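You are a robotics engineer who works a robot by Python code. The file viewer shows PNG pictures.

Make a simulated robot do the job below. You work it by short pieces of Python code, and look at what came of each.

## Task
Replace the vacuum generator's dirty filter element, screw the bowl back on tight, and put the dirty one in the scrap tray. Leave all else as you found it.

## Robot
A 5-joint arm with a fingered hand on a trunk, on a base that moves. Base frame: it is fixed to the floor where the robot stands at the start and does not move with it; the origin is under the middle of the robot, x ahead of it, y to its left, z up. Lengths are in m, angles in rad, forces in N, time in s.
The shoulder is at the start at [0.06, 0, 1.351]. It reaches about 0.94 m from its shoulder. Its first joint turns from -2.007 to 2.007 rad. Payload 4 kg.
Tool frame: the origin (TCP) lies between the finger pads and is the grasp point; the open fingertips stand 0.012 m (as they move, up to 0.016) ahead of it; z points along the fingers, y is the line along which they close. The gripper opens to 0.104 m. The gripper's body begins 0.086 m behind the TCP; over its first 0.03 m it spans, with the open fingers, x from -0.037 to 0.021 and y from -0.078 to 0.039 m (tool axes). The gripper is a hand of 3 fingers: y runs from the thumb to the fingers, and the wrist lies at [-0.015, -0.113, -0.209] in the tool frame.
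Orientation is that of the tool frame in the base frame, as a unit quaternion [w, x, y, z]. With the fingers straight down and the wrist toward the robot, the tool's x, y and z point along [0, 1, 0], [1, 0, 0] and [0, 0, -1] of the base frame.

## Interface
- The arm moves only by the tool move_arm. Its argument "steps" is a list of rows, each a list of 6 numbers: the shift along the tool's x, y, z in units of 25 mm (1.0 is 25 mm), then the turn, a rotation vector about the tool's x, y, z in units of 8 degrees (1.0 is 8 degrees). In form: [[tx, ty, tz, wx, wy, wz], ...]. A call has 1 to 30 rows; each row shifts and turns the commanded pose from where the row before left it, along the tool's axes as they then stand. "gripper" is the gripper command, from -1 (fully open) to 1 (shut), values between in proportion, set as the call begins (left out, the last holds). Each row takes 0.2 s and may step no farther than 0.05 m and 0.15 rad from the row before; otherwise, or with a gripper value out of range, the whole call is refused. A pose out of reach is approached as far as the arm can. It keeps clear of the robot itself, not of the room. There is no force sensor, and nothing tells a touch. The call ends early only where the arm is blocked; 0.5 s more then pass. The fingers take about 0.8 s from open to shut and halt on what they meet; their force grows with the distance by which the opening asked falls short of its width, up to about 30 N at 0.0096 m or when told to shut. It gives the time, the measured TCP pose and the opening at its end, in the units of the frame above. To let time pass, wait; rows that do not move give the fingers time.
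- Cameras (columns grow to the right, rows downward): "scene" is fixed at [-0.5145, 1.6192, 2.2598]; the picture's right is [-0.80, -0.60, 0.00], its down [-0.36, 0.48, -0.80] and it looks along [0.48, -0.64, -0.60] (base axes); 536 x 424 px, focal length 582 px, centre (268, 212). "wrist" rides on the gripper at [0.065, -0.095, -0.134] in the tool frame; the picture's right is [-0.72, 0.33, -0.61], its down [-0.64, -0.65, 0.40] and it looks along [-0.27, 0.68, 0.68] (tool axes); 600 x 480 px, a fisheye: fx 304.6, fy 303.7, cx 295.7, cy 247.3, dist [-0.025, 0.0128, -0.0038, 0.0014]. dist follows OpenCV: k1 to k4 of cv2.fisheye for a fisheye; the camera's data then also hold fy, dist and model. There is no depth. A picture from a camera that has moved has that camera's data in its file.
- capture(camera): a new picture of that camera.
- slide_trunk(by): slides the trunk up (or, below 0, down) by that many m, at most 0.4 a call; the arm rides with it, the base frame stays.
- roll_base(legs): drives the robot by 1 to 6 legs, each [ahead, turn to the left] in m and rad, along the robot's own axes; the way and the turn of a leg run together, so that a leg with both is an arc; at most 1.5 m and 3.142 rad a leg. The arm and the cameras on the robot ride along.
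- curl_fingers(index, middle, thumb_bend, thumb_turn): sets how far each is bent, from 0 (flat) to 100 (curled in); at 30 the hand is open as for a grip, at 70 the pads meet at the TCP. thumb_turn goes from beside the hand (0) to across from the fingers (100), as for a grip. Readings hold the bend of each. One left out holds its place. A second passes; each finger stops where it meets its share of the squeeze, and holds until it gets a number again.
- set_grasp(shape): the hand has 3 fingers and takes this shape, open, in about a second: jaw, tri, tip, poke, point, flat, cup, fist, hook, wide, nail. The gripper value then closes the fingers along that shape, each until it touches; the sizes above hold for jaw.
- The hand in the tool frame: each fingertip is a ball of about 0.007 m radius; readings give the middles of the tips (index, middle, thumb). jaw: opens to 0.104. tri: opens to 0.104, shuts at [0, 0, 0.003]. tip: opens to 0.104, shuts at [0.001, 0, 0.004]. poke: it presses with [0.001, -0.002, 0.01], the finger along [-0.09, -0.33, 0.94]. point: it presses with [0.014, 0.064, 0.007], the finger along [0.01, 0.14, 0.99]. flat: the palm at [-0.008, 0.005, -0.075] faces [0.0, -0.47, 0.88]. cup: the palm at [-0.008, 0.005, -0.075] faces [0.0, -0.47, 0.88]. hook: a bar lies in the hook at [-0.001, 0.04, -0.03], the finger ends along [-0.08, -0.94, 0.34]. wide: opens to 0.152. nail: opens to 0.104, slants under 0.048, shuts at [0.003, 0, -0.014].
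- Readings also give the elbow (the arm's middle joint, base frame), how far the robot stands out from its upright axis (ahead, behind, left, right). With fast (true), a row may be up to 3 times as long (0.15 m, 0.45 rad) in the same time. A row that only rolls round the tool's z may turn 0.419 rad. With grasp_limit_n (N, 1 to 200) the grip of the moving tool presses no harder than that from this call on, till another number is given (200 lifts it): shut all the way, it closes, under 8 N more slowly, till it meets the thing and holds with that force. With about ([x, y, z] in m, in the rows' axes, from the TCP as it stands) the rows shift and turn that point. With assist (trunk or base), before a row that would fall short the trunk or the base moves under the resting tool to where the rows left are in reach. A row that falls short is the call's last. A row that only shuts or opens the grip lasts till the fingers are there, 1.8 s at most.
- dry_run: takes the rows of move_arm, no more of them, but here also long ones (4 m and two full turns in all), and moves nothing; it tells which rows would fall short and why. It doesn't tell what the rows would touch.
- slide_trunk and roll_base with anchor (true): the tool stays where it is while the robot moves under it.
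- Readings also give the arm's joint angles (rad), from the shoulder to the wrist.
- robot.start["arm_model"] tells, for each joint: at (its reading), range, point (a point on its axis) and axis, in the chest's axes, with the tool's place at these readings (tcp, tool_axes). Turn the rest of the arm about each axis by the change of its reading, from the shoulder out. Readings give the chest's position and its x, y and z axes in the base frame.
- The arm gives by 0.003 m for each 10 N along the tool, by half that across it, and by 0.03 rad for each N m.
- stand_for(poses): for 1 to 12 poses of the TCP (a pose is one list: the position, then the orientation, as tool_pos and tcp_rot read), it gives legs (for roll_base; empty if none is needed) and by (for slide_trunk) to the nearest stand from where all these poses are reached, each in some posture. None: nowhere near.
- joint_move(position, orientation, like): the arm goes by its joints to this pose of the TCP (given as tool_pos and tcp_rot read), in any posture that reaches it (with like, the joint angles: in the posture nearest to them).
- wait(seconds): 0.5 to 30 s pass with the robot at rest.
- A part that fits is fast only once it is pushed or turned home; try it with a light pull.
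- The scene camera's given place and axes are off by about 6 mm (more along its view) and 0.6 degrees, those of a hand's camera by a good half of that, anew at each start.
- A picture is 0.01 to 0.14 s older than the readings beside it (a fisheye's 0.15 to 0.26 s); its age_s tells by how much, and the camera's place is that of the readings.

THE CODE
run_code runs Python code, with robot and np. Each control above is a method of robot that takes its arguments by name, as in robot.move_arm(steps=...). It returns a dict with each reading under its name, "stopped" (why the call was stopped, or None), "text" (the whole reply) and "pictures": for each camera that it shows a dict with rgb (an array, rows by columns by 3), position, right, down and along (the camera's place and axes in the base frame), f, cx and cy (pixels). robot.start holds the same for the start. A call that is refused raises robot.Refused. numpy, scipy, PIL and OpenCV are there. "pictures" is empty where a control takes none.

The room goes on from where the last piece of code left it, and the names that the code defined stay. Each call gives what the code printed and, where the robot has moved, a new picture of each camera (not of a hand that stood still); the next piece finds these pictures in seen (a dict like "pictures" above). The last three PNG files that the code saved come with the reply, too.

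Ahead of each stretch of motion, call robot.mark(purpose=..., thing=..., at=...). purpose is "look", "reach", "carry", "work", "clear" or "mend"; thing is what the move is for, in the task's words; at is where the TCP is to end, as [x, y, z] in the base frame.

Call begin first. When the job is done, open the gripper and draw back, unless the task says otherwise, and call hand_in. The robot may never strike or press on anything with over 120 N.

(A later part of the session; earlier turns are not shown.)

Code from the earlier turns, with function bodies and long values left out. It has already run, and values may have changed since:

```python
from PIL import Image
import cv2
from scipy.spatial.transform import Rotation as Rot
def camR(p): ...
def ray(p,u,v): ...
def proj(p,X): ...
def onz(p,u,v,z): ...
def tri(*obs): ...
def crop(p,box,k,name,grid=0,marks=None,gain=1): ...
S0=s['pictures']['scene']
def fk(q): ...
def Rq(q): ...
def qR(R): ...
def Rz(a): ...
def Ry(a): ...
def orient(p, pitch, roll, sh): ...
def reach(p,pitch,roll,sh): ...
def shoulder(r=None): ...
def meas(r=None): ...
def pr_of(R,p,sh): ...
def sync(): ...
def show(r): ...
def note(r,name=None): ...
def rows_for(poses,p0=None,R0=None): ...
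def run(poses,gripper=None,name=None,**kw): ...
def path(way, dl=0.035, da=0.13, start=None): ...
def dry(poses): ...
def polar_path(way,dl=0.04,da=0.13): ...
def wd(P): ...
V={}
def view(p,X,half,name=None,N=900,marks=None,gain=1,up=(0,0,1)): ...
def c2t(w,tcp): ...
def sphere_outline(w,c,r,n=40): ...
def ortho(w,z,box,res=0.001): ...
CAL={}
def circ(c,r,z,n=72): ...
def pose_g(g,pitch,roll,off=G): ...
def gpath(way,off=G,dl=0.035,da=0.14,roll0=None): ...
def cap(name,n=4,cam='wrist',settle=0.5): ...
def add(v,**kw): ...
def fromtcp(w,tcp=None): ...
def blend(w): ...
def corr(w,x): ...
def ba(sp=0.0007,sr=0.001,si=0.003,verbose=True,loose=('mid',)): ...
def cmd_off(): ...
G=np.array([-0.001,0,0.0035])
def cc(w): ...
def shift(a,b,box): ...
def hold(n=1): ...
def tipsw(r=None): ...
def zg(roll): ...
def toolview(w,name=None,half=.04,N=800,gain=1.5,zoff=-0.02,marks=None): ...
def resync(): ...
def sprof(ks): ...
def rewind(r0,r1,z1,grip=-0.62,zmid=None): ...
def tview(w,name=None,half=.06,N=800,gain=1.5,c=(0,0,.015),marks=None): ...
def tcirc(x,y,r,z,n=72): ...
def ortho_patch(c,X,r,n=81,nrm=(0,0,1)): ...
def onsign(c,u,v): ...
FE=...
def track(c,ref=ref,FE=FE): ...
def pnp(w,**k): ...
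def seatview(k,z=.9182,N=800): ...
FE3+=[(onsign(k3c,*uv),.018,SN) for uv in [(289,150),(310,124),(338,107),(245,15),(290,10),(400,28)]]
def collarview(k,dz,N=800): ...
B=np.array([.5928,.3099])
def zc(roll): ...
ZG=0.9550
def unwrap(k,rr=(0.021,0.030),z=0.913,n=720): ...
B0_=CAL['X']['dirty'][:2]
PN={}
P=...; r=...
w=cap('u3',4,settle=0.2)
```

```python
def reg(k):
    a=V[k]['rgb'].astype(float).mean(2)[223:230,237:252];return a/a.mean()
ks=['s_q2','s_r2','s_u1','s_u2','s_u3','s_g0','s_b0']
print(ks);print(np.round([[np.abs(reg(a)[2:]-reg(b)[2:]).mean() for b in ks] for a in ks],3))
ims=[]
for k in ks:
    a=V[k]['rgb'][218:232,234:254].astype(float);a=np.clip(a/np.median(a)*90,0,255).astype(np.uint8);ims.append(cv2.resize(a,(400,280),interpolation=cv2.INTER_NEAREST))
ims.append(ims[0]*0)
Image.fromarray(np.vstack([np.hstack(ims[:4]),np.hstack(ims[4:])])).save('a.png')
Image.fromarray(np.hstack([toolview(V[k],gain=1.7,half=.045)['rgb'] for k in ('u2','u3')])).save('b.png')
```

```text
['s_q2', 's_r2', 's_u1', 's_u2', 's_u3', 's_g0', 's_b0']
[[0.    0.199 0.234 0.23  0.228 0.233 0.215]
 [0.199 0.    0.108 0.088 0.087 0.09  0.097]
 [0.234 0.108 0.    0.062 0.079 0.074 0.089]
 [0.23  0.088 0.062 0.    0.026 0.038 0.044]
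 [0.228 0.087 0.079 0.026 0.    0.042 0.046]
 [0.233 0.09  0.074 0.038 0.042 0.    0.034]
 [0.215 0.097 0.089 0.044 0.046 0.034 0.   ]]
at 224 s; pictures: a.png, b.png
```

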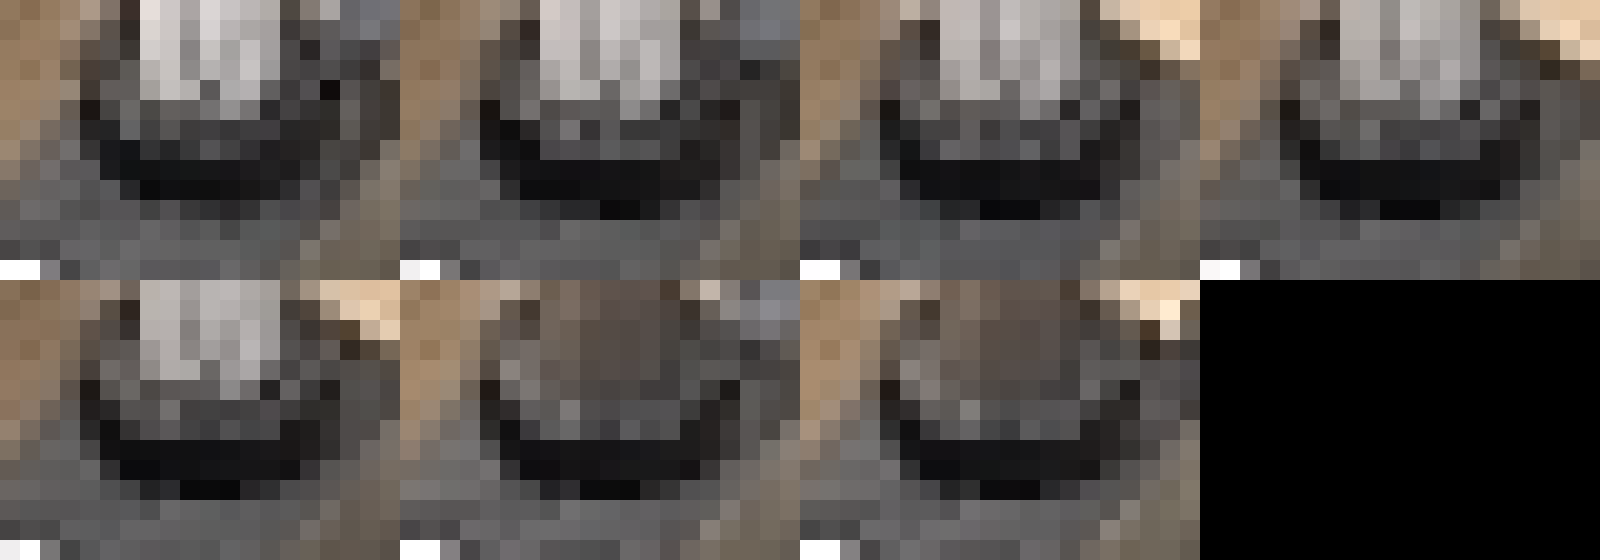

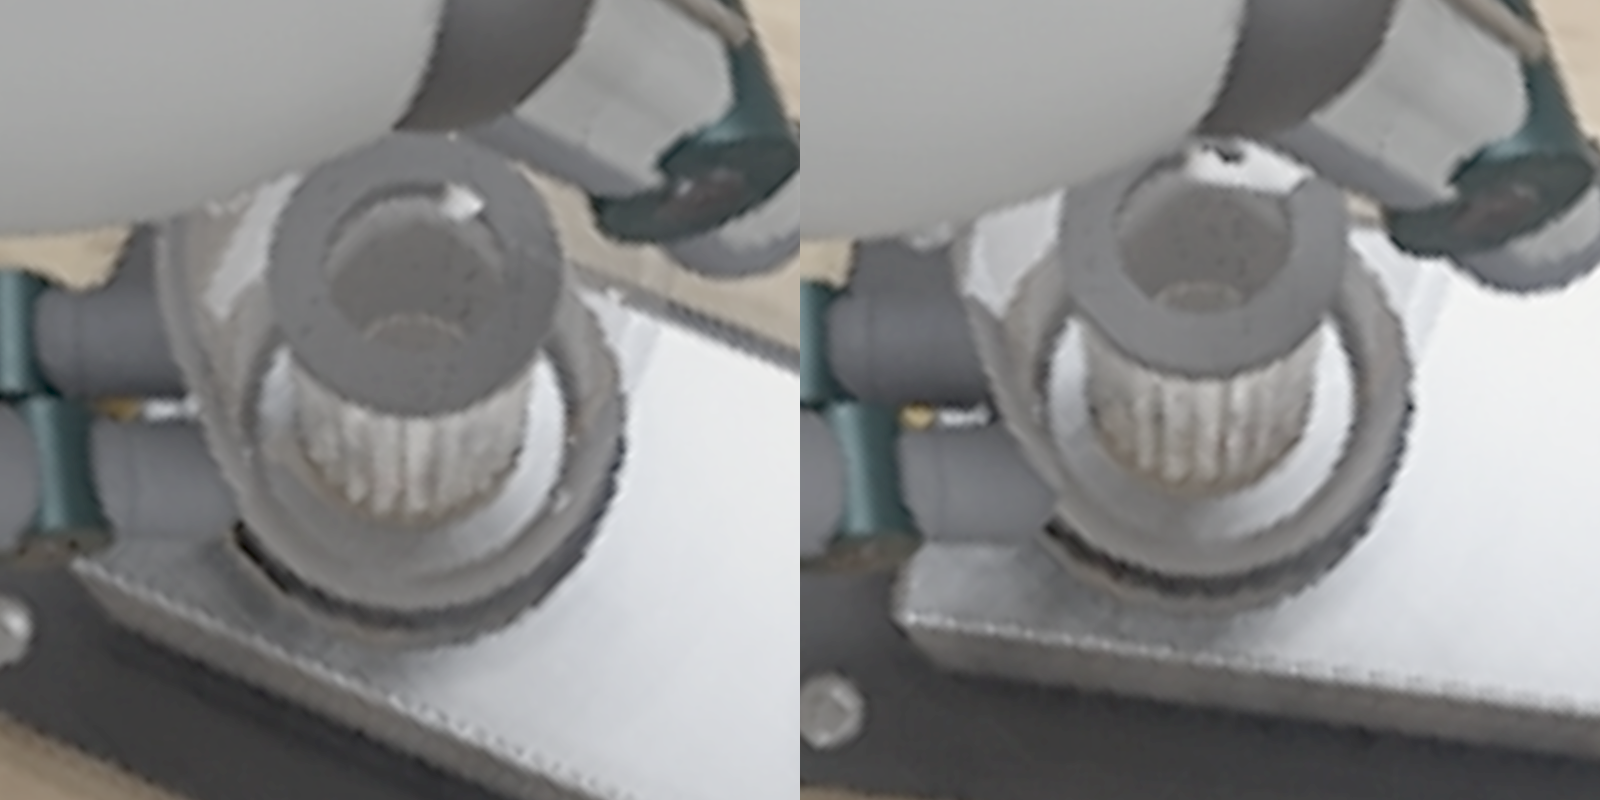

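```python
robot.mark(purpose='clear',thing='bowl',at=[0.52,0.22,1.10])
r=run(hold(4),gripper=-0.8)
resync()
P=gpath([([*B,1.035],0,1.75),([.57,.28,1.08],0.2,1.2),([.53,.22,1.09],0.6,0.3)],off=G,dl=0.03,da=0.14);P+=P[-1:]*2
print(wd(P))
r=run(P[:2]);r=run(P[2:],gripper=-1.0)
w=cap('z',4,settle=0.3);sc=cap('s_z',4,'scene',settle=0)
Image.fromarray(np.hstack([view(CAL['cams']['look'],[*B,.945],.06,gain=1.4,N=800)['rgb'],view(cc(w),[*B,.945],.06,gain=1.4,N=800)['rgb']])).save('a.png')
Image.fromarray(np.hstack([cv2.resize(x['rgb'][135:290,120:300],(900,775),interpolation=cv2.INTER_CUBIC) for x in (S0,sc)])).save('b.png')
```

```text
t 225.7 pos [0.5943, 0.3081, 0.9581] gap 0.0968 bend [33.0, 34.0, 32.0, 98.0] q [-0.576, 1.019, 0.0, 1.681, 0.0, 0.442, 1.751] stopped None
  err mm [-0.2395 -0.2474  0.8047] deg [ 0.0021 -0.0995 -0.0268]
[0.513 0.507 0.502 0.484 0.467 0.45  0.434 0.416 0.399 0.381 0.363 0.345 0.327 0.309 0.309 0.309]
t 226.5 pos [0.5935, 0.3076, 1.0106] gap 0.0968 bend [33.0, 34.0, 32.0, 98.0] q [-0.578, 0.887, 0.0, 1.744, 0.0, 0.508, 1.752] stopped None
  err mm [-1.0962 -0.6975 -0.4925] deg [ 0.0163 -0.1704 -0.1122]
t 229.6 pos [0.5303, 0.2188, 1.0917] gap 0.1007 bend [31.0, 30.0, 31.0, 97.0] q [-0.501, 0.459, 0.0, 2.447, 0.0, -0.365, 0.302] stopped None
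  err mm [ 0.1736 -1.6487 -1.9101] deg [ 0.0499 -0.1113 -0.1054]
at 230 s; pictures: scene, wrist, a.png, b.png
```

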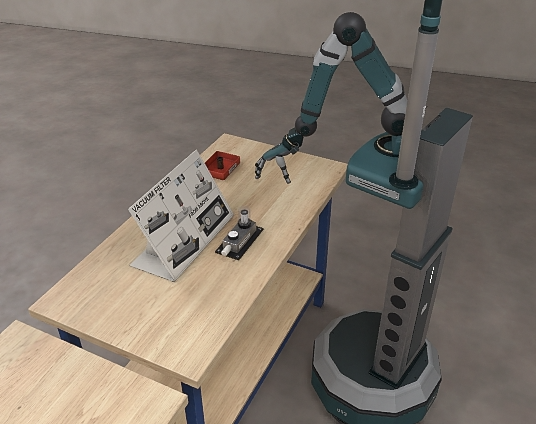

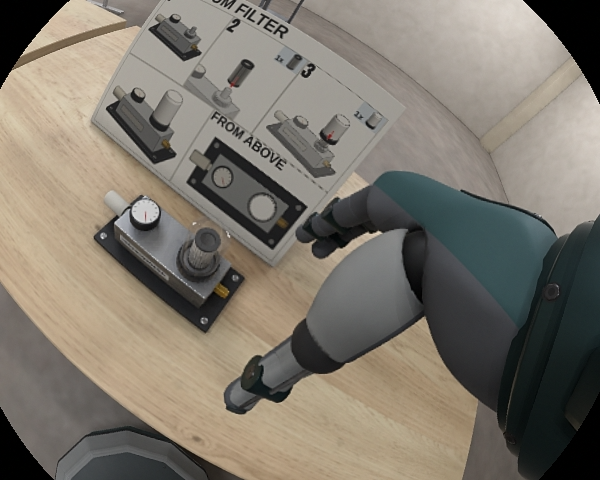

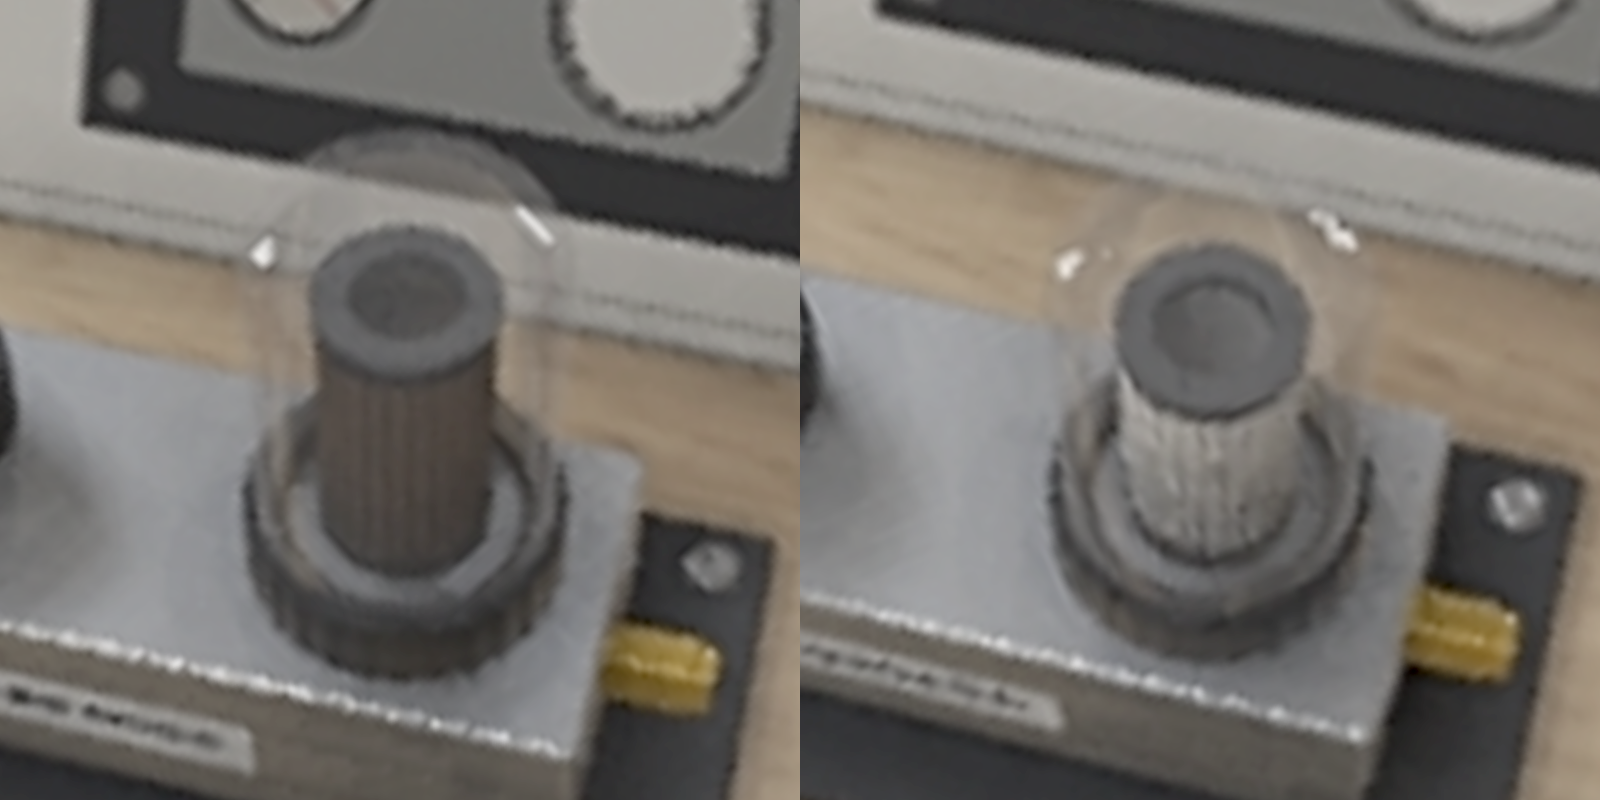

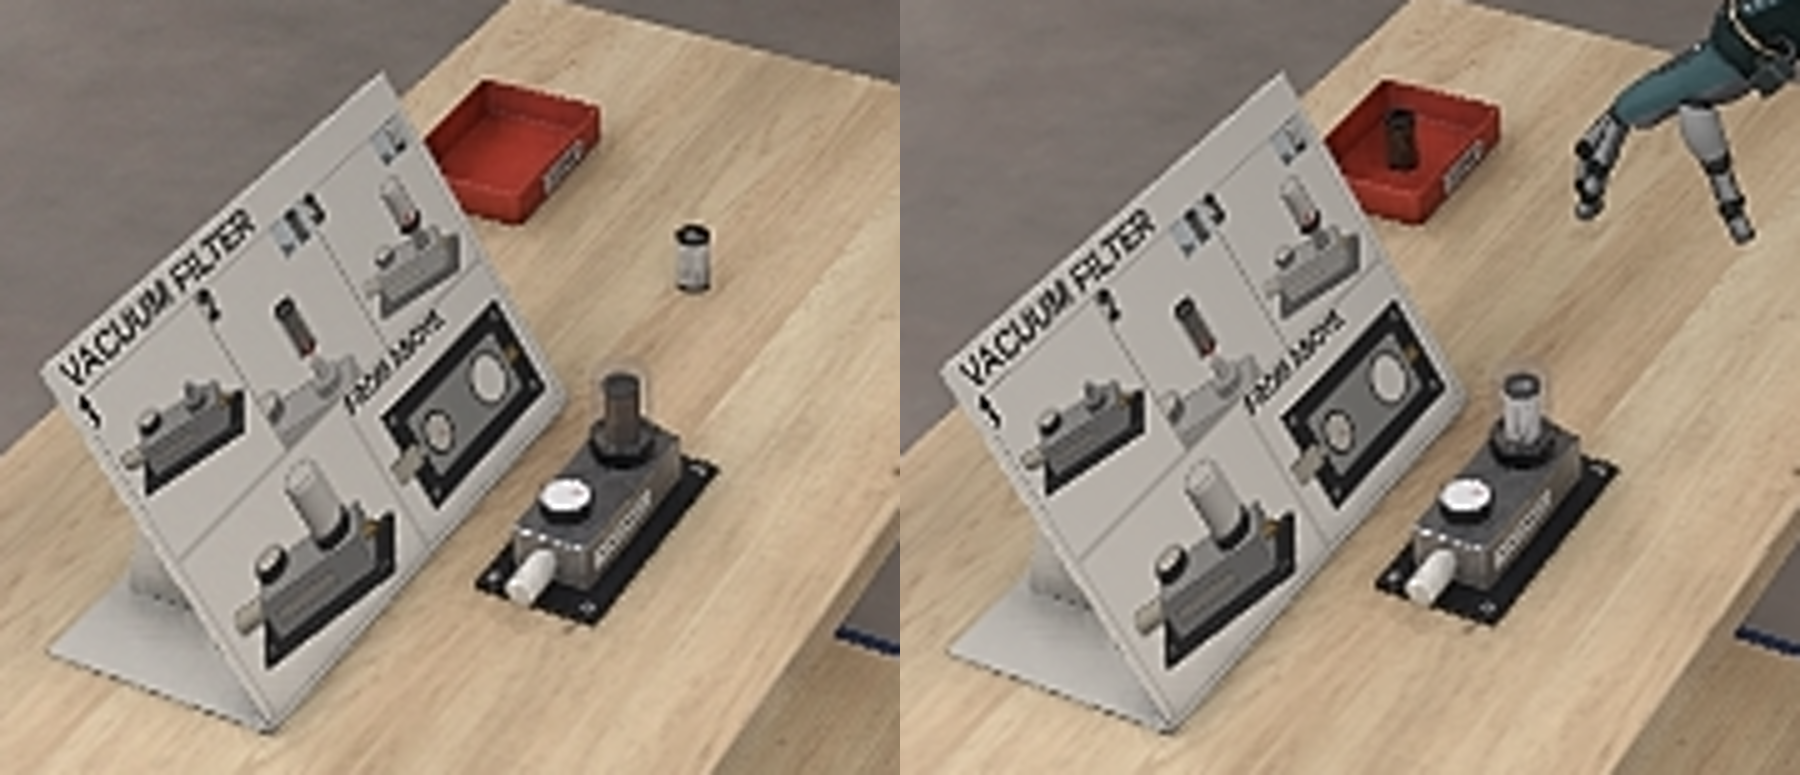

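Request:
hand_in()

```text
Handed in.
```

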